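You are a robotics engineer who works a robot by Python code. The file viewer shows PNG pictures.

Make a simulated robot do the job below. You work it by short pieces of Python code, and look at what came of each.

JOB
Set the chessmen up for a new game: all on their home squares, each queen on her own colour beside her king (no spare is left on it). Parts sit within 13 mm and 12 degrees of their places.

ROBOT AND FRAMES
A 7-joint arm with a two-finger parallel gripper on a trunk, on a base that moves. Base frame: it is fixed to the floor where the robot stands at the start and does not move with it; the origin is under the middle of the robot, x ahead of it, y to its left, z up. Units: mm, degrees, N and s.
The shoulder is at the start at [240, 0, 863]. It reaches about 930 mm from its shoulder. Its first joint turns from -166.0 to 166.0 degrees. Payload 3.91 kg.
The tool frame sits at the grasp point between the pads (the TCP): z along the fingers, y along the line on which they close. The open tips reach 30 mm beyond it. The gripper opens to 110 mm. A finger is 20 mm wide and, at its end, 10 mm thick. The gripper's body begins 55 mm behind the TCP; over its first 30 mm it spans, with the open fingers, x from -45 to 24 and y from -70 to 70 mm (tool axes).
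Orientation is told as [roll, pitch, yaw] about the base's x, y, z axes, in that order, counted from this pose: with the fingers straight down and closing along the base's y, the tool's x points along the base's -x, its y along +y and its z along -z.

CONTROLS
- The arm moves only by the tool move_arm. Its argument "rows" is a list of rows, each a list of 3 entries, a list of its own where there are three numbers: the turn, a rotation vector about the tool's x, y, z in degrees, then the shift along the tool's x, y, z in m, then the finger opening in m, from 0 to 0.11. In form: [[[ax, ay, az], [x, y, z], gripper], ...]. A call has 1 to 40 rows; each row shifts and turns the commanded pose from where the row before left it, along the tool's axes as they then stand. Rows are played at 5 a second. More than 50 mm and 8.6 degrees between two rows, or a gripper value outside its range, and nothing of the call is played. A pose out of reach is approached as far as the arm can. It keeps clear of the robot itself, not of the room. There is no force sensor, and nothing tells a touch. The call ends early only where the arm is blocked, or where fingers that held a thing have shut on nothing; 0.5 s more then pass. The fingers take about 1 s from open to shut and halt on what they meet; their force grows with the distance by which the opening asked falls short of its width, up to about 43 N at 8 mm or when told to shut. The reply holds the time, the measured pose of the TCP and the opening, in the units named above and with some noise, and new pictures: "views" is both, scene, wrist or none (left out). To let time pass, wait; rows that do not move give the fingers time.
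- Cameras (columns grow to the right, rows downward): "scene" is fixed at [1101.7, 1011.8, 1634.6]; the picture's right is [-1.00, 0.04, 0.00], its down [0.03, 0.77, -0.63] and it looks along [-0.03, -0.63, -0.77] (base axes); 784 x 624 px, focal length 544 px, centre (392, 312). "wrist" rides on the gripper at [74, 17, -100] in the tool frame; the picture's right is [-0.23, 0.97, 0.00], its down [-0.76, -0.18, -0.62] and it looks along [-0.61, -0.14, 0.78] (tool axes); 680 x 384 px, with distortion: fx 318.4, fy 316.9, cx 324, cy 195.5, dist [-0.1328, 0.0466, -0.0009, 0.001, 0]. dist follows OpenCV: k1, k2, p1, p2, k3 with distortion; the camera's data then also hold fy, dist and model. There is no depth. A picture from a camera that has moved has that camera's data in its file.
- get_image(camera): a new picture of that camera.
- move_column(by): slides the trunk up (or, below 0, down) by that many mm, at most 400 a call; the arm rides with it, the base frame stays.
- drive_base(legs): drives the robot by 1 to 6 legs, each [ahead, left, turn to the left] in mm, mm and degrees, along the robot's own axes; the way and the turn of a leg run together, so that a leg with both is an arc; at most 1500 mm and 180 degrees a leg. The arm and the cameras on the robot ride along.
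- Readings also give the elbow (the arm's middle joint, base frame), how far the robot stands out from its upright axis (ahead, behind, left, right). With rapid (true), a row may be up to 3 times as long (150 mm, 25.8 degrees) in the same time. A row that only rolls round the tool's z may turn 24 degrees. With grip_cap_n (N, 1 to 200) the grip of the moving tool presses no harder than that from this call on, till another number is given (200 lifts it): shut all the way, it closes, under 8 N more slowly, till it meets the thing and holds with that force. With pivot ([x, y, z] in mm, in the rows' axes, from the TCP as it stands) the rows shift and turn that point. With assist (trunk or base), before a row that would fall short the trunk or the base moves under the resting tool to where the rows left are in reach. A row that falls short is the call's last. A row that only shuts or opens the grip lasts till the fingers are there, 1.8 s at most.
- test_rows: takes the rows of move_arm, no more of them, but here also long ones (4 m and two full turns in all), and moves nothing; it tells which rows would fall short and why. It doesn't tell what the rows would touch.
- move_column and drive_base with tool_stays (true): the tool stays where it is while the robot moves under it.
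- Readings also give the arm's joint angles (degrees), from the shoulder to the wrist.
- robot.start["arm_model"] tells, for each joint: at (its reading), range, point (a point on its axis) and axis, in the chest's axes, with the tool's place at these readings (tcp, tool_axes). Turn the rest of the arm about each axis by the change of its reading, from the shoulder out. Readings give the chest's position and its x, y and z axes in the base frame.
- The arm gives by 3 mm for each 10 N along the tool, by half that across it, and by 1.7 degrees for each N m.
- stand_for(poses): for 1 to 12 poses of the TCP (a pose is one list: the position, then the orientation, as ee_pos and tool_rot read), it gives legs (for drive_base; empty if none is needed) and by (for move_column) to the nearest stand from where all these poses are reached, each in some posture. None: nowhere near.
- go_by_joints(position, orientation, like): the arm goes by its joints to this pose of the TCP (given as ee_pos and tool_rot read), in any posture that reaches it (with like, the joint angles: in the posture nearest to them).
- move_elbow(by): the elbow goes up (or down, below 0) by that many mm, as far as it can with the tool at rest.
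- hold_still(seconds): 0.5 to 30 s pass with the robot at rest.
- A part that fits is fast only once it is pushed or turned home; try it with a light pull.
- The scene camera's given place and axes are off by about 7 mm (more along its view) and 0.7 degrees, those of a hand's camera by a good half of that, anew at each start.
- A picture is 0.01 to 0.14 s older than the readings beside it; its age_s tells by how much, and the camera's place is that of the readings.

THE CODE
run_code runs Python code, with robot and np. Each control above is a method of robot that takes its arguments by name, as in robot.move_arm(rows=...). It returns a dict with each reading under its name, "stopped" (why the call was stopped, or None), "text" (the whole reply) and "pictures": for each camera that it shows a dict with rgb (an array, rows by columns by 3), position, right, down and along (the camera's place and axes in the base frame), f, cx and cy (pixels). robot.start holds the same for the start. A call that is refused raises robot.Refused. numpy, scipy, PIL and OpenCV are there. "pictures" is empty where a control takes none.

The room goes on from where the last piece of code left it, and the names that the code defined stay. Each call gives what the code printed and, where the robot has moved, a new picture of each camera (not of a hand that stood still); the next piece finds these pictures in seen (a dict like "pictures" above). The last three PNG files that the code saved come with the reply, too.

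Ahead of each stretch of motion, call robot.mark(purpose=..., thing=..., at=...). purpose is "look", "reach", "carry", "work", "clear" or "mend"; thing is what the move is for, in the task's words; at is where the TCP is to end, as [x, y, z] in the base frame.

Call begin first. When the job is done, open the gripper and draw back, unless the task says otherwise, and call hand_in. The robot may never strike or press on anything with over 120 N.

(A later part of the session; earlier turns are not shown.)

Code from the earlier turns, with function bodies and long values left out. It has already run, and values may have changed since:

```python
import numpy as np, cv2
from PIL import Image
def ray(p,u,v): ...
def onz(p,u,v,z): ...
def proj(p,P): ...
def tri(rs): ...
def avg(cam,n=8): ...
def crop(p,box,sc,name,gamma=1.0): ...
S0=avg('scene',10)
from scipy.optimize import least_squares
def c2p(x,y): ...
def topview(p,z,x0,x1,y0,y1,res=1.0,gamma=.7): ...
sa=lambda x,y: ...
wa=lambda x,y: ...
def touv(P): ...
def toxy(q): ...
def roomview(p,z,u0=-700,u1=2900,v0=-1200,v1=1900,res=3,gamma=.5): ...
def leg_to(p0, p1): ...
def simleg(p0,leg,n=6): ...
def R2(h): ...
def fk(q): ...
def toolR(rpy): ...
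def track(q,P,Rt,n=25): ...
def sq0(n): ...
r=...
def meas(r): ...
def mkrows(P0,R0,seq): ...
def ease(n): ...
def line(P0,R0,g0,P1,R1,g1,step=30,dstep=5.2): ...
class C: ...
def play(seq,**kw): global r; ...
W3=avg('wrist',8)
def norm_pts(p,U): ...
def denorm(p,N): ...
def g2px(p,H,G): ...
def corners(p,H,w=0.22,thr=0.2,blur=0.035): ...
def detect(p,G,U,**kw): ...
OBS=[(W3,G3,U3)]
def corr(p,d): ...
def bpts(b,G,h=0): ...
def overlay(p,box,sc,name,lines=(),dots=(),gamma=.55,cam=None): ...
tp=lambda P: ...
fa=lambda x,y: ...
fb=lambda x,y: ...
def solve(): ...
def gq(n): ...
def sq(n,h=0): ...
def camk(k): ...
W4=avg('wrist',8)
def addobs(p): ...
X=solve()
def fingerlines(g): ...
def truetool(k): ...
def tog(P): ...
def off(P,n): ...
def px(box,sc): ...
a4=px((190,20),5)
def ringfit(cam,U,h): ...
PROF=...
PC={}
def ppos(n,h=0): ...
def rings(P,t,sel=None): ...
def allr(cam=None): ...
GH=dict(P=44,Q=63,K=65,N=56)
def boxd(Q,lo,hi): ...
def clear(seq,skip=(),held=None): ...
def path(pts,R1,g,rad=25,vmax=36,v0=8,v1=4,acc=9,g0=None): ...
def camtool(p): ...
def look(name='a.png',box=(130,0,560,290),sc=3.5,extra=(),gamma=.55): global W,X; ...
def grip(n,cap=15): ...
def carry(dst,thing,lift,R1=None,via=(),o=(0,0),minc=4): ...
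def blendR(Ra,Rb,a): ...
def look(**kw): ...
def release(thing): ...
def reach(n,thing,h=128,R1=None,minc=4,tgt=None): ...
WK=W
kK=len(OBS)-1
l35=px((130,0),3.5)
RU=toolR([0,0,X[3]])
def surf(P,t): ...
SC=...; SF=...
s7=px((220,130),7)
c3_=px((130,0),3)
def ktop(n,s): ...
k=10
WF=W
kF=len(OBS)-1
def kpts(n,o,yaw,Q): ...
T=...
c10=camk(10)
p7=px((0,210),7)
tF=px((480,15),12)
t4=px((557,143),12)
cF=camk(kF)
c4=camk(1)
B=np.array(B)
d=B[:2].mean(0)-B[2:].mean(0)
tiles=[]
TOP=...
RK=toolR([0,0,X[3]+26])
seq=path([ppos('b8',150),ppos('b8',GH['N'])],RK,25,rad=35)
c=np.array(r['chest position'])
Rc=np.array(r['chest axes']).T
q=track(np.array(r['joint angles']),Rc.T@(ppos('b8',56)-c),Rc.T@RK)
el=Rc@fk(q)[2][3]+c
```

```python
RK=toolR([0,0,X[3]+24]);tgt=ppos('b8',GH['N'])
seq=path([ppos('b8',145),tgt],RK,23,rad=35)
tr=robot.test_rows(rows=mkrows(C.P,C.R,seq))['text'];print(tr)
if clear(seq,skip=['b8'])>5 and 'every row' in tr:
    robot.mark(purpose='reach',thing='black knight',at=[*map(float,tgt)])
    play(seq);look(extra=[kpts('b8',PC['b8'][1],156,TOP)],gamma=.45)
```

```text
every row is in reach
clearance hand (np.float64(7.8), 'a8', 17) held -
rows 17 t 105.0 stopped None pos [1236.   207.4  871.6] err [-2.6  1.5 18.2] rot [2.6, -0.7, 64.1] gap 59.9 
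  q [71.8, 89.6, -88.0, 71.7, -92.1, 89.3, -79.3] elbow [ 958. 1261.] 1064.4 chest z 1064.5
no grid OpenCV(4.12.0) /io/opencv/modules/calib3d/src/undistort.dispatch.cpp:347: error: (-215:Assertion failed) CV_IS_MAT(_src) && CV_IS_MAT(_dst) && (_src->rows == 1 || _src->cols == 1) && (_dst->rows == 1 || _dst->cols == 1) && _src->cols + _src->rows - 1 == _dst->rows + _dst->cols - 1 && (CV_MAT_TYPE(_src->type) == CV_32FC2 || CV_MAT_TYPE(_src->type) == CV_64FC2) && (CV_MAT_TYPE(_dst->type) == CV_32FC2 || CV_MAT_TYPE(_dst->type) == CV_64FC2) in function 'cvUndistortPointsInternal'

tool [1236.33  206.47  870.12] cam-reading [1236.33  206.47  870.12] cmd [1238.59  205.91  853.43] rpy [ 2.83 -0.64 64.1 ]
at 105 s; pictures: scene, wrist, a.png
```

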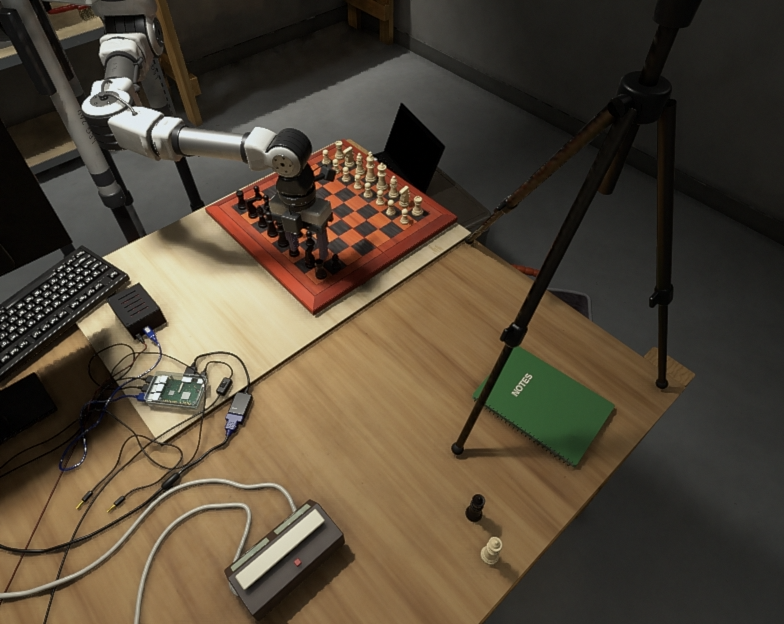

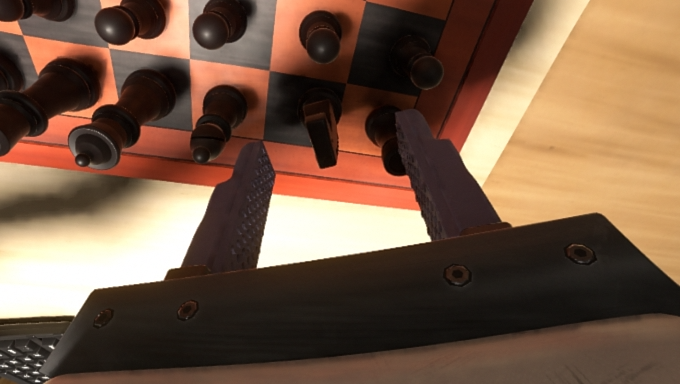

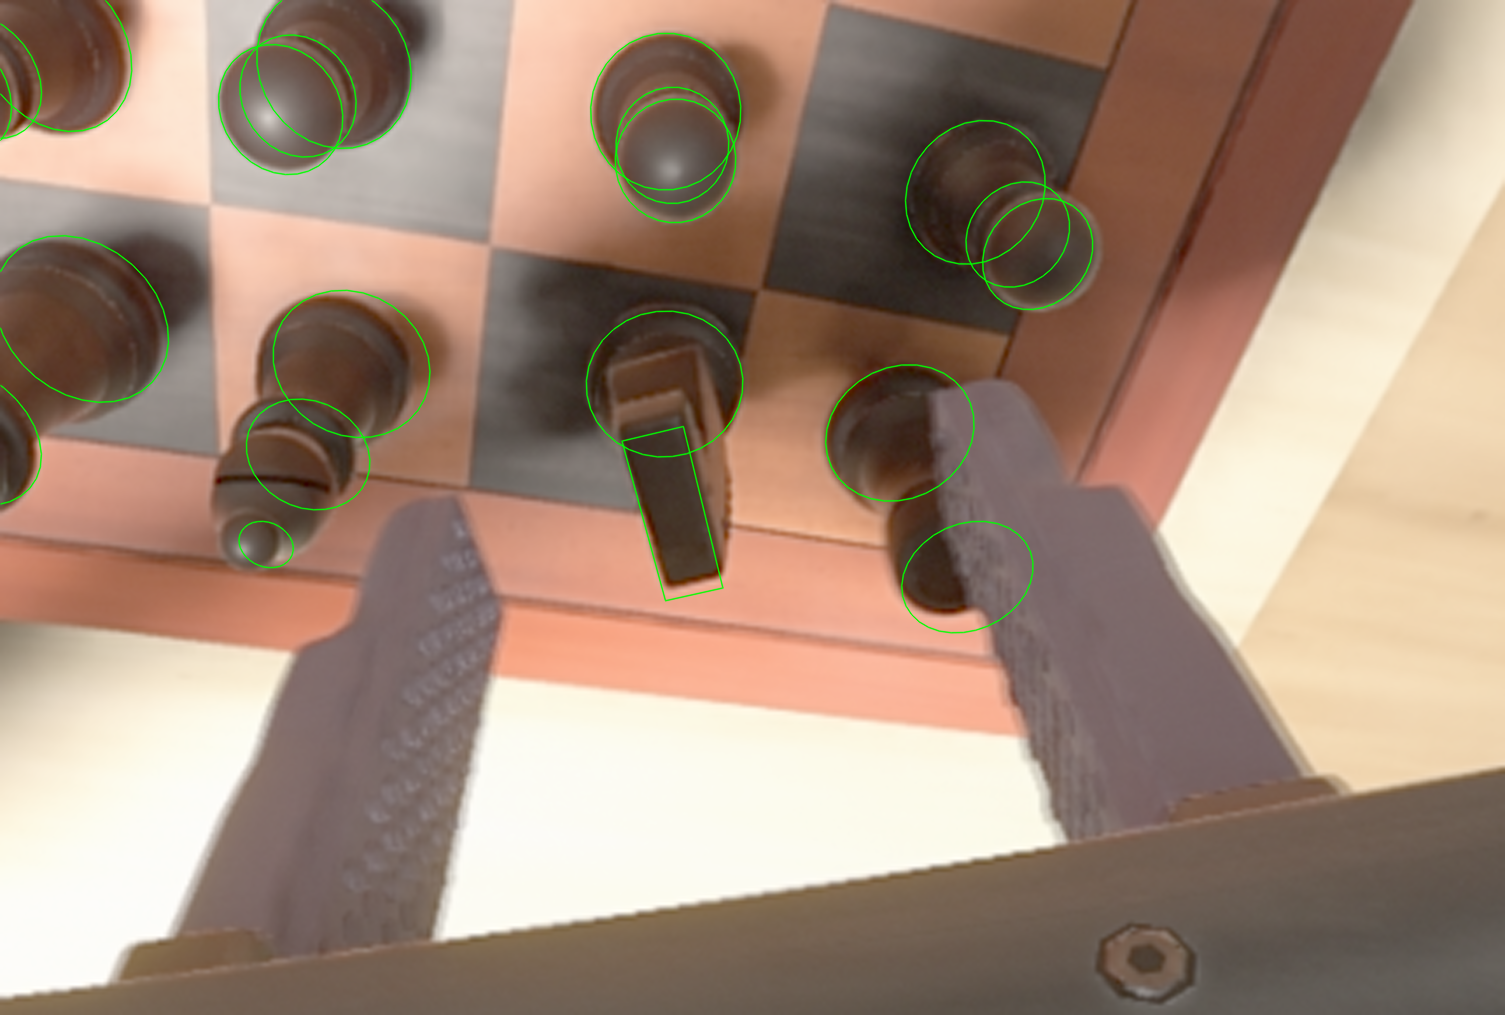

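```python
C.P,C.R=tgt.copy(),RK.copy()
up=lambda d:tgt+np.array([0,0,d])
robot.mark(purpose='mend',thing='black rook',at=[*map(float,up(42))])
play([(up(d),RK,59.5) for d in (0,0,0,5,10,14,18,22,28,36,42)])
Wm=avg('wrist',5)
cam=corr(Wm,X[5:11])
overlay(Wm,(130,0,560,290),3.5,'a.png',allr(cam)+[kpts('b8',PC['b8'][1],156,TOP)],cam=cam,gamma=.45);print(camtool(Wm)[0],C.P)
```

```text
rows 11 t 107.9 stopped None pos [1238.5  205.9  896.1] err [-0.1 -0.   0.7] rot [-0.1, -0.2, 63.9] gap 60.0 
  q [70.7, 92.1, -87.0, 69.6, -89.3, 93.7, -80.1] elbow [ 952. 1256.] 1081.7 chest z 1064.7
[1239.59  205.97  895.66] [1238.59  205.91  895.43]
at 108 s; pictures: scene, wrist, a.png
```

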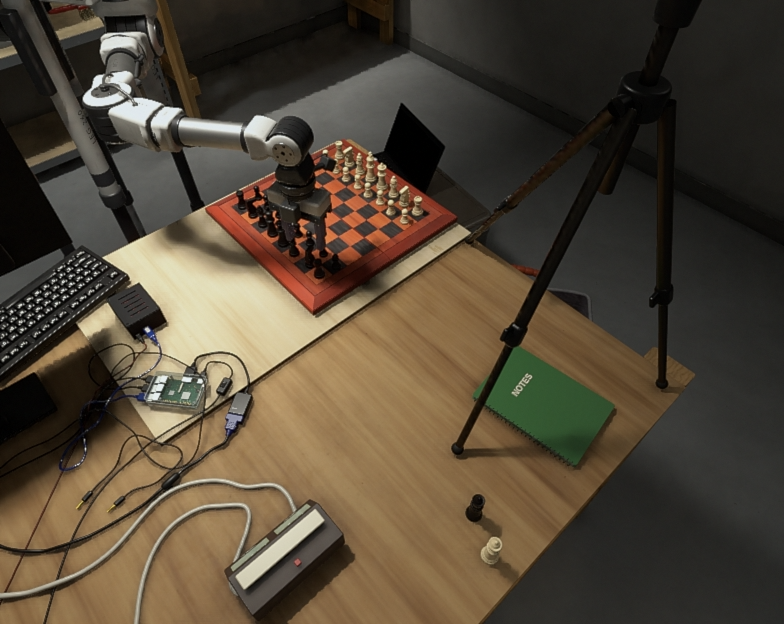

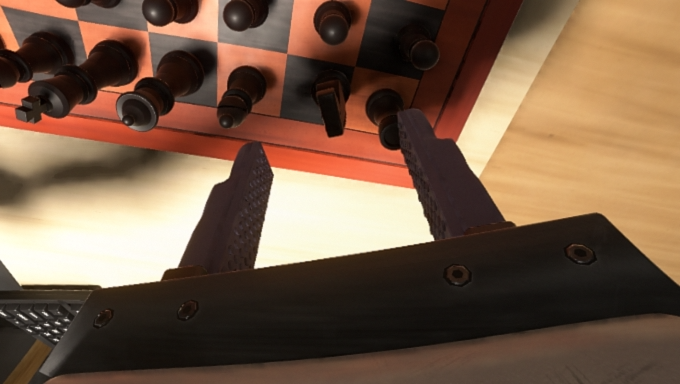

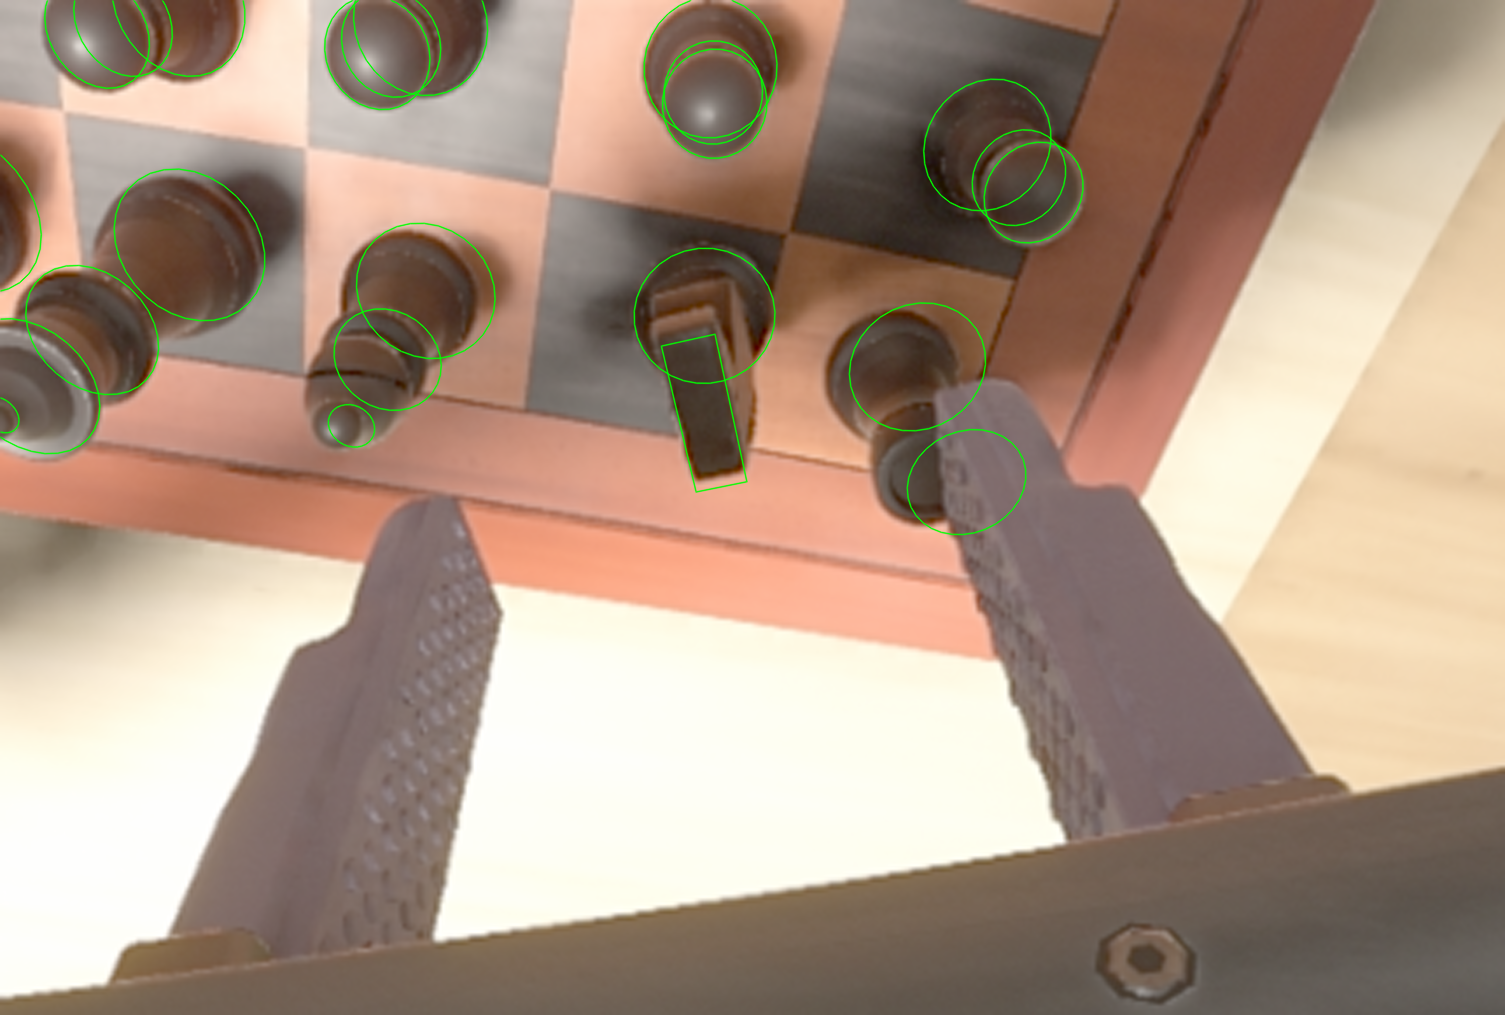

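```python
P=np.array([onz(cam,*l35(*u),X[2]+2) for u in [(826,378),(838,338),(870,314),(905,310),(940,328),(957,360),(838,418)]])[:,:2]
s=least_squares(lambda x:np.linalg.norm(P-x[:2],axis=1)-x[2],[*P.mean(0),11]);print('a8',off(s.x,'a8'),s.x[2]);PC['a8'][1]=off(s.x,'a8')
PC['b8'][1]=np.array([-9.4,-3.7]);PC['c8'][1]=np.array([1.,1.2])
PROF['R']=[(0,12.5),(5,12.5),(10,10),(27,6.5),(33,8),(44,8)]
tgt=ppos('b8',GH['N']+1)
robot.mark(purpose='mend',thing='black knight',at=[*map(float,tgt)])
play([(C.P,C.R,21)],grip_cap_n=200)
if abs(r['finger_gap']-21)<1.5:
    seq=path([tgt],RK,21,v0=6,v1=3,acc=6)
    if clear(seq,skip=['b8'])>4:
        robot.mark(purpose='reach',thing='black knight',at=[*map(float,tgt)])
        play(seq)
        Wm=avg('wrist',5);cam=corr(Wm,X[5:11])
        overlay(Wm,(130,0,560,290),3.5,'a.png',allr(cam)+[kpts('b8',PC['b8'][1],156,TOP)],cam=cam,gamma=.45);print(camtool(Wm)[0],C.P)
```

```text
a8 [-3.5  0.4] 12.161594416735156
rows 1 t 108.9 stopped None pos [1238.5  205.8  896.3] err [-0.1 -0.1  0.9] rot [-0.1, -0.2, 64.0] gap 21.0 
  q [70.7, 92.1, -87.0, 69.5, -89.2, 93.7, -80.1] elbow [ 952. 1256.] 1081.7 chest z 1064.7
clearance hand (np.float64(4.7), 'a8', 4) held -
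rows 5 t 110.3 stopped None pos [1238.   205.1  853.9] err [ 0.2 -0.3 -0.5] rot [-0.1, -0.2, 64.0] gap 21.0 
  q [70.7, 89.1, -89.3, 69.8, -91.3, 90.5, -79.9] elbow [ 952. 1256.] 1059.3 chest z 1064.7
[1238.79  206.22  855.82] [1237.84  205.41  854.43]
at 110 s; pictures: scene, wrist, a.png
```

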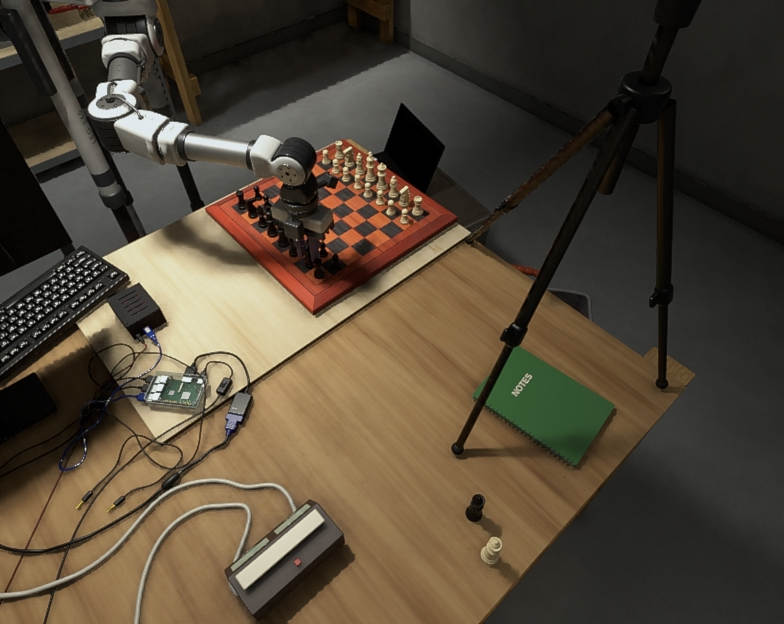

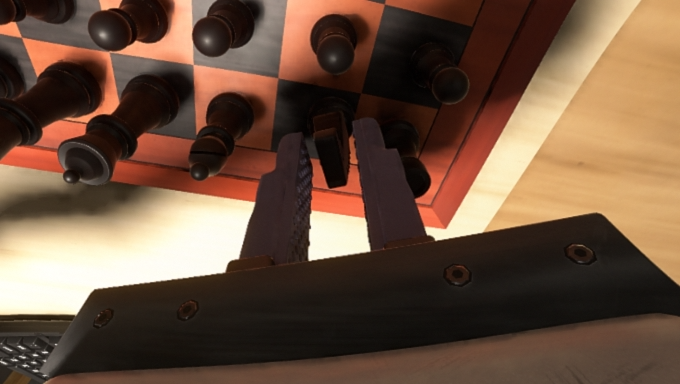

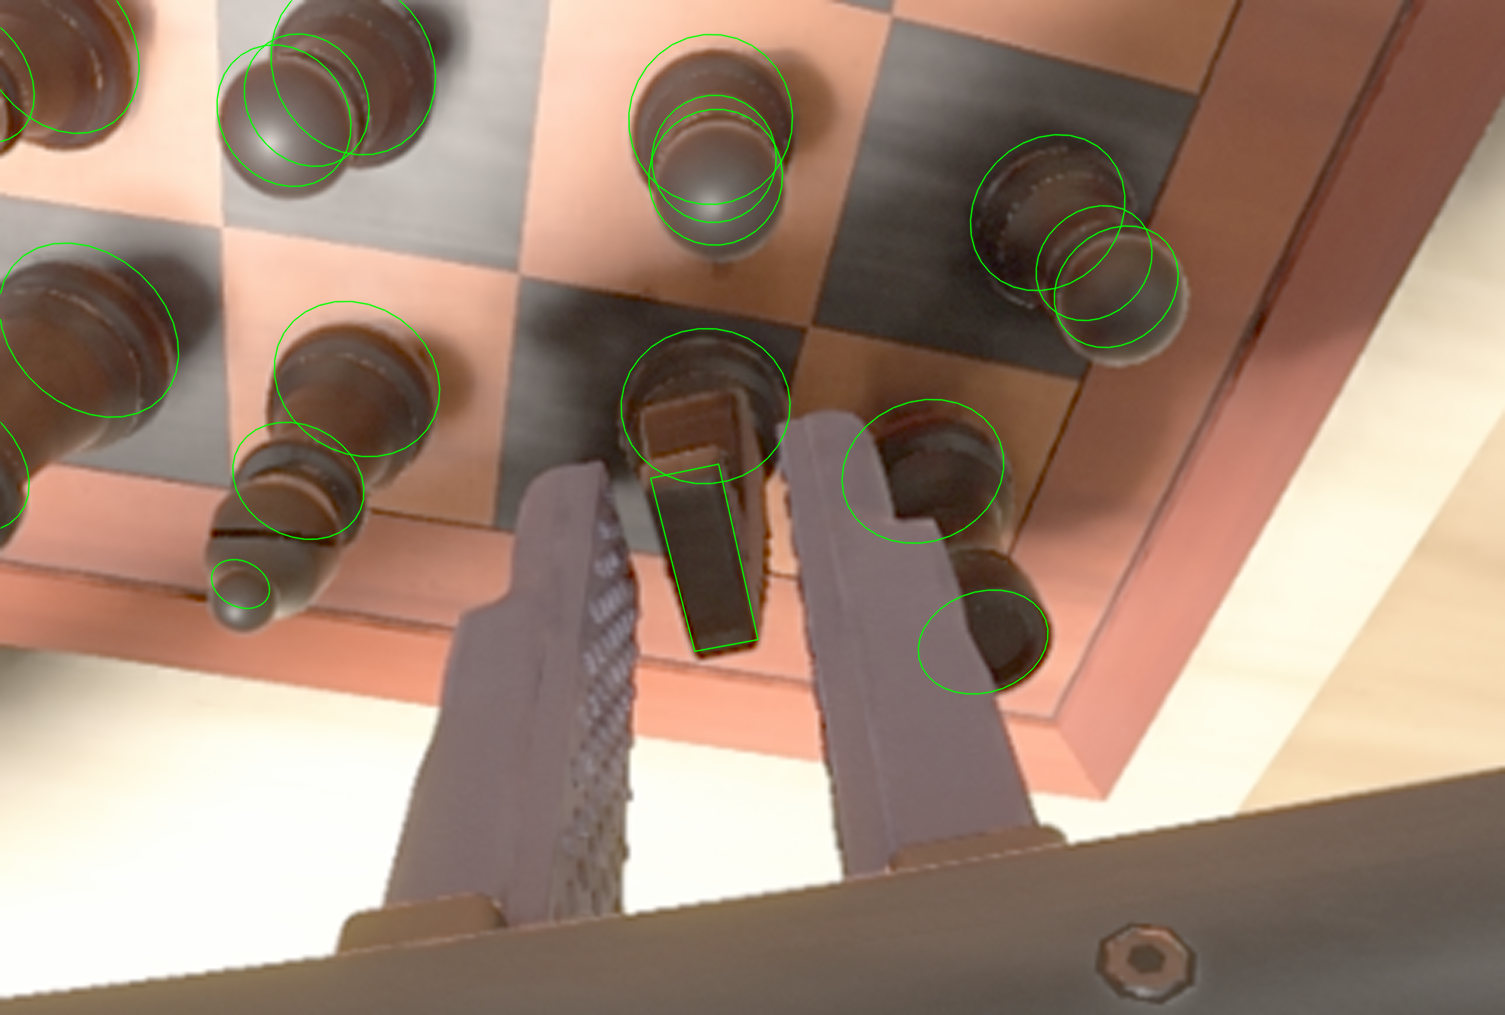

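```python
g=grip('b8')
if 6<g<15:
    if carry('b8','black knight',12,R1=RU):
        Wm=avg('wrist',5);cam=corr(Wm,X[5:11])
        overlay(Wm,(130,0,560,290),3.5,'a.png',allr(cam)+[kpts('b8',PC['b8'][1],180,TOP)],cam=cam,gamma=.45);print(camtool(Wm)[0],C.P)
```

```text
rows 1 t 111.4 stopped None pos [1238.   205.1  853.9] err [ 0.2 -0.3 -0.5] rot [-0.1, -0.2, 64.0] gap 11.2 
  q [70.7, 89.1, -89.3, 69.8, -91.3, 90.5, -79.9] elbow [ 952. 1256.] 1059.3 chest z 1064.7
held rel [ 0.  0. 57.]
clearance hand (np.float64(7.9), 'a8', 1) held (np.float64(10.8), 'a8', 1)
rows 6 t 113.0 stopped None pos [1247.6  199.8  854.4] err [ 0.9 -0.8  0.2] rot [0.0, -0.2, 40.1] gap 11.1 
  q [72.6, 89.0, -88.7, 72.9, -91.5, 91.0, -54.7] elbow [ 958. 1268.] 1057.6 chest z 1061.3
[1247.93  200.61  854.1 ] [1246.73  200.61  854.23]
at 113 s; pictures: scene, wrist, a.png
```

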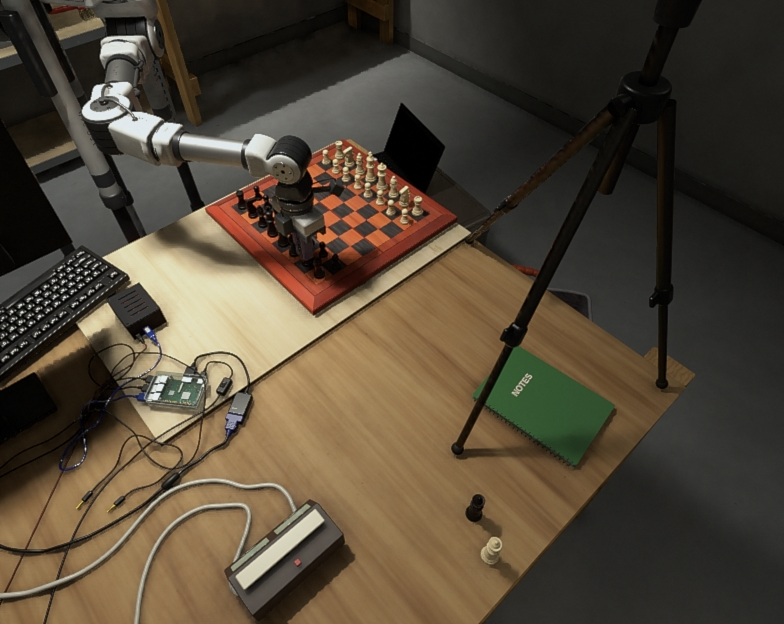

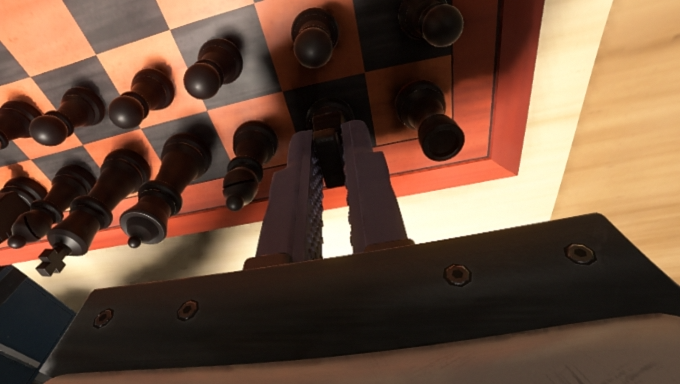

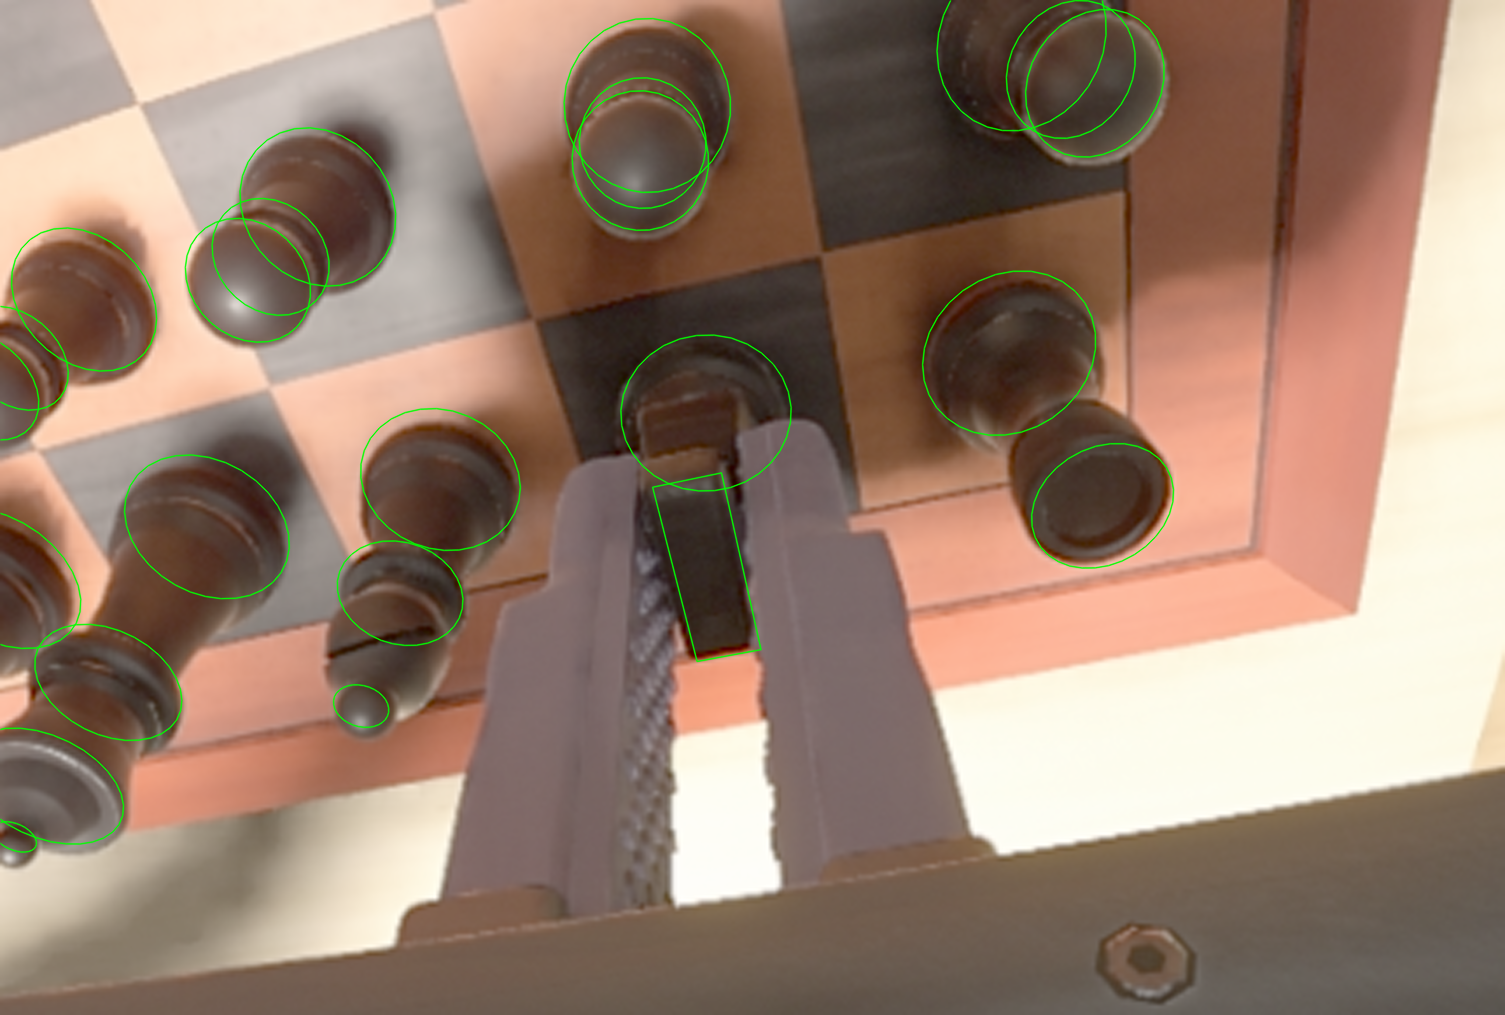

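```python
release('black knight')
if 18<r['finger_gap']<25:
    tgt=bpts(X,np.array([4.6,4.8]),240)[0]
    seq=path([np.r_[C.P[:2],X[2]+155],tgt],RU,110,rad=35)
    seq=[(p,R,110 if p[2]>X[2]+140 else C.g) for p,R,g in seq]
    tr=robot.test_rows(rows=mkrows(C.P,C.R,seq))['text'];print(tr)
    if clear(seq)>3.5 and 'every row' in tr:
        robot.mark(purpose='clear',thing='chessmen',at=[*map(float,tgt)])
        play(seq);look(name=None)
        SF=avg('scene',10);SC=corr(S0,X[11:17])
        L=[];L2=[]
        for n in PC:
            L+=rings(sq(n),PC[n][0])[:1]
            if n[1] in '78': L2+=rings(sq(n),PC[n][0])[:1]
        overlay(SF,(190,120,470,325),5.5,'b.png',L,cam=SC)
        overlay(W,(130,20,530,240),4,'a.png',L2+[kpts(n,(0,0),180,TOP) for n in ('b8','g8')],cam=C.cam,gamma=.5)
        d=np.abs(SF['rgb']/SF['rgb'][350:].mean()-S0['rgb']/S0['rgb'][350:].mean()).mean(2)*300
        Image.fromarray(np.clip(d,0,255).astype(np.uint8)).save('c.png')
```

```text
rows 1 t 113.8 stopped None pos [1247.7  199.8  854.4] err [ 1.  -0.8  0.2] rot [0.0, -0.2, 40.1] gap 22.2 
  q [72.6, 89.0, -88.7, 72.9, -91.5, 91.0, -54.7] elbow [ 958. 1268.] 1057.6 chest z 1061.3
every row is in reach
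clearance hand (np.float64(5.9), 'b8', 1) held -
rows 12 t 116.6 stopped None pos [1243.2   32.9 1038.1] err [-0.9  0.6  0.7] rot [0.1, 0.1, 40.0] gap 109.8 
  q [74.1, 105.4, -77.2, 95.9, -73.1, 100.5, -29.8] elbow [ 977. 1268.] 1167.1 chest z 1063.3
18 18 rms 0.08
board [1203.23   29.91  797.49   40.14   40.95] [0.22 0.25 0.5  0.08 0.05]
wrist [-2.91  0.56  6.71  0.05 -0.07 -0.  ] [0.22 0.26 0.44 0.03 0.05 0.06]
scene [-0.19  0.99  2.19 -0.41  0.25 -0.33] rms 0.5864029315084897 [array([ 0.72, -0.06,  1.49,  0.89, -0.66, -0.17, -1.36,  1.88]), array([ 0.25,  0.35, -0.16,  0.46])]
tool [1244.17   31.82 1037.59] cam-reading [1244.62   31.33 1038.09] cmd [1244.07   32.32 1037.43] rpy [ 0.13  0.22 40.  ]
at 117 s; pictures: scene, wrist, b.png, a.png, c.png
```

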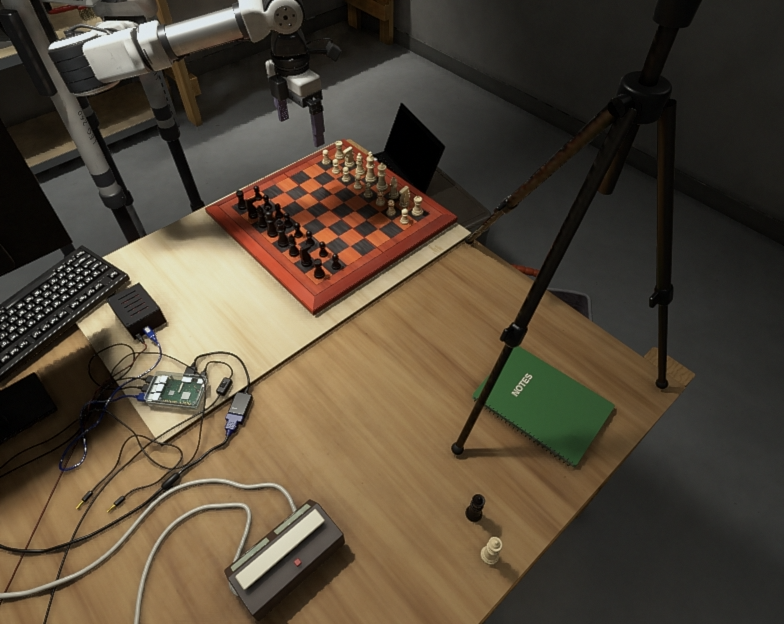

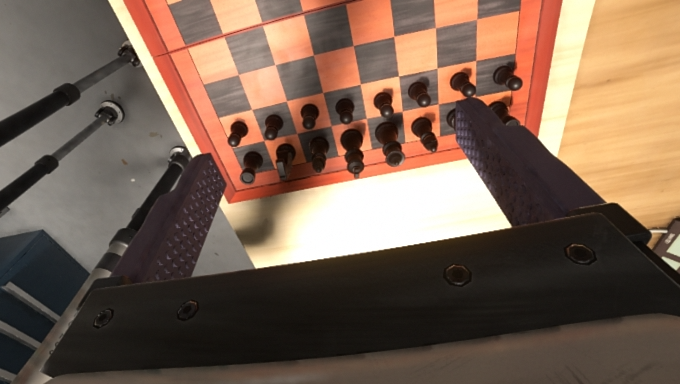

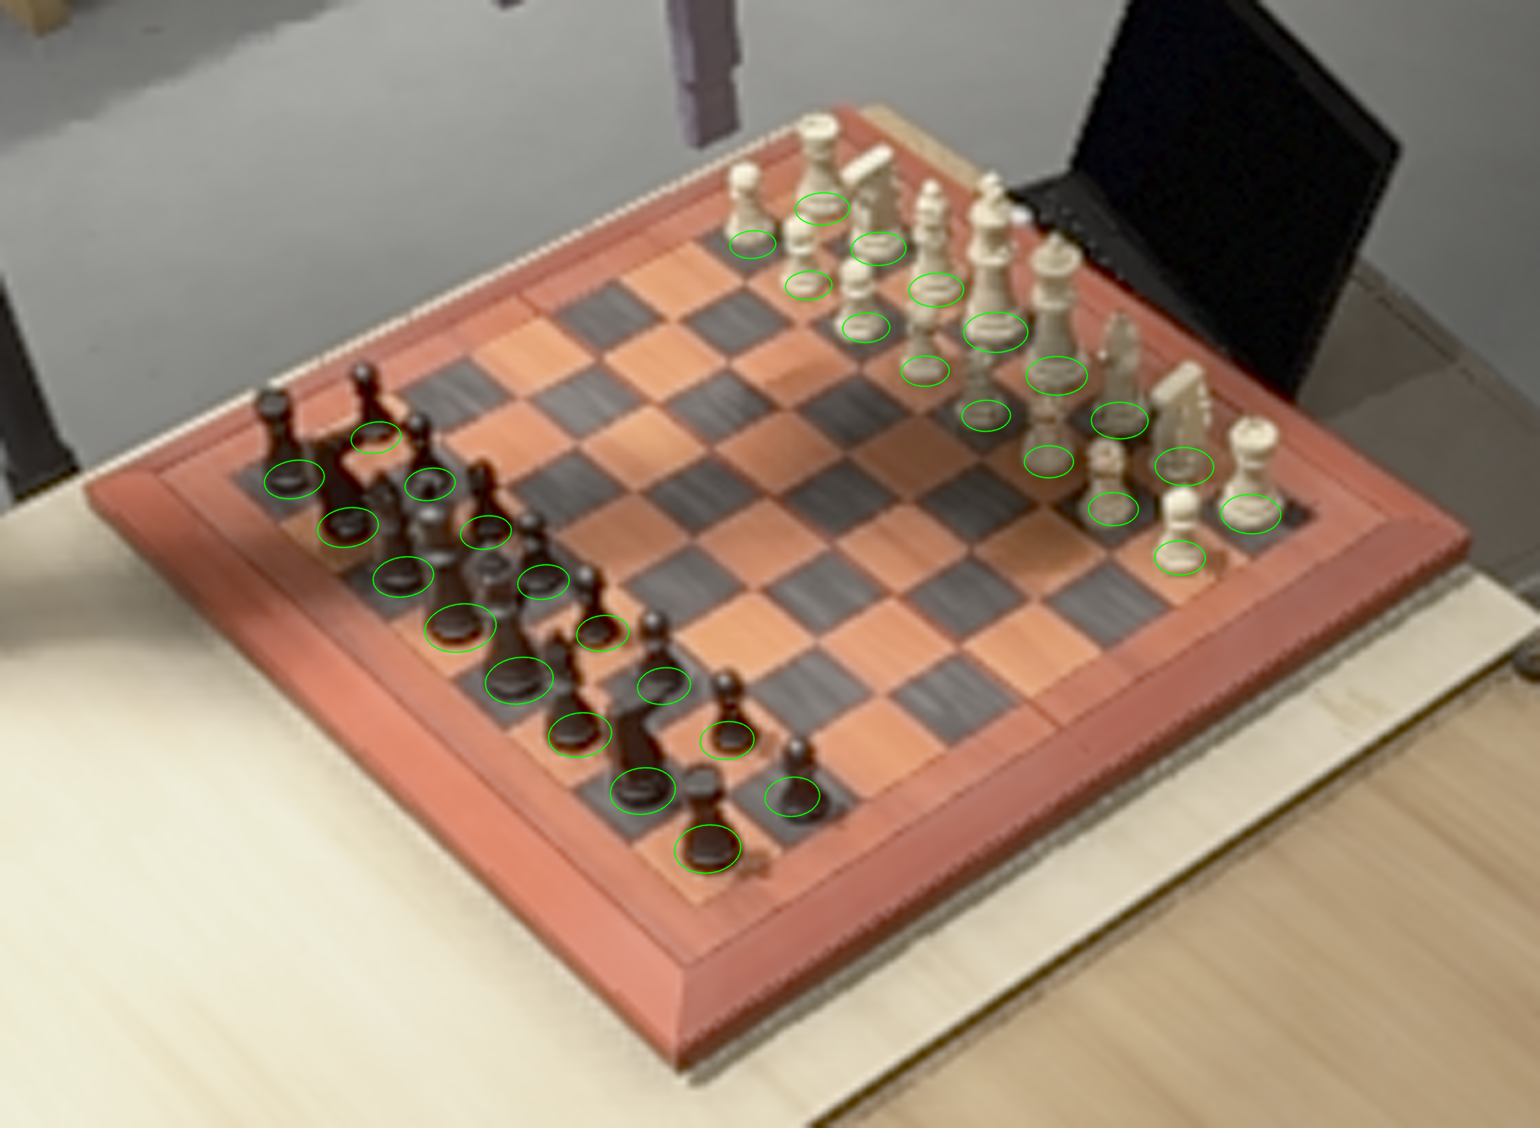

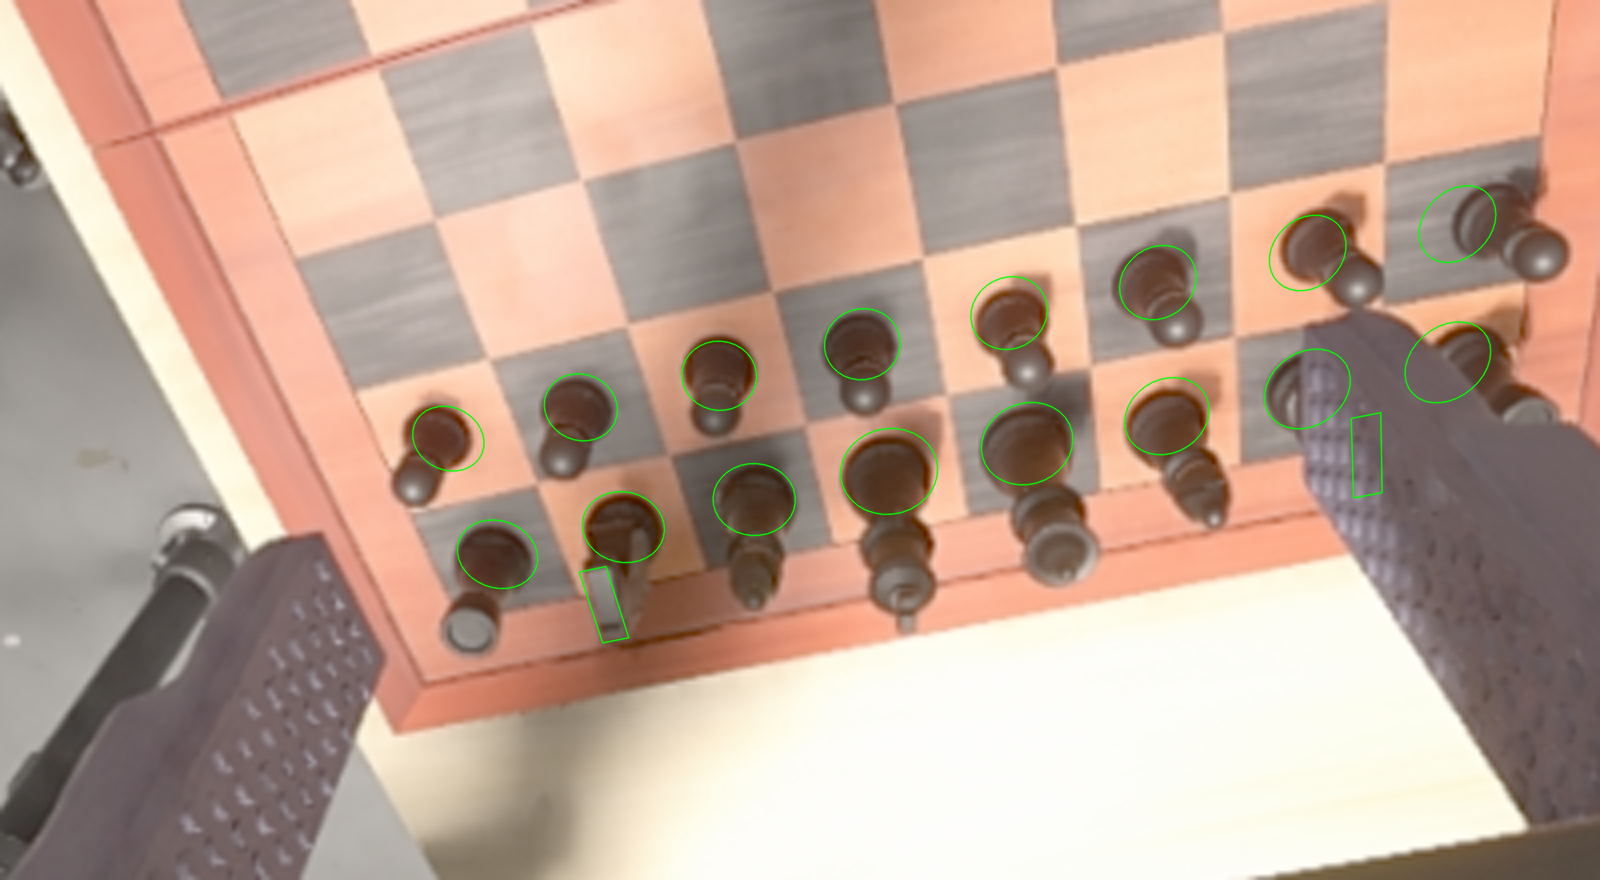

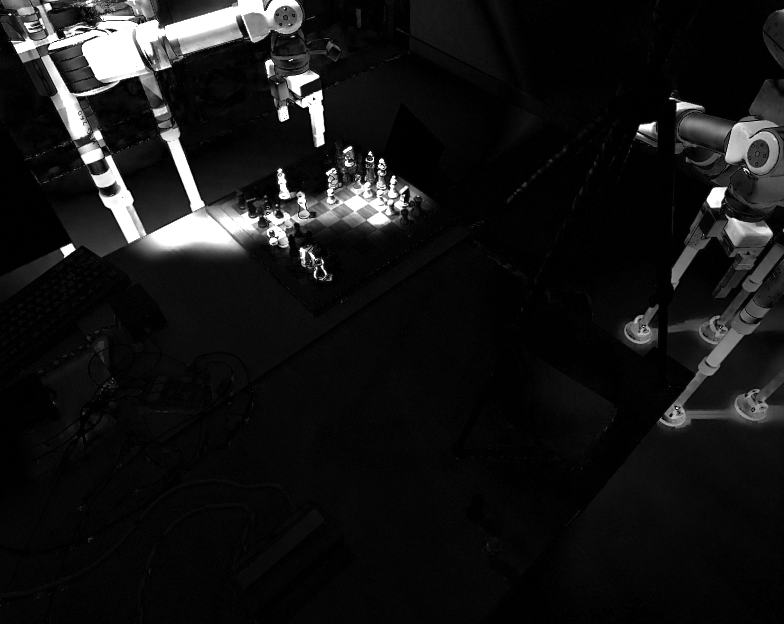

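Request:
hand_in()

```text
Handed in.
```

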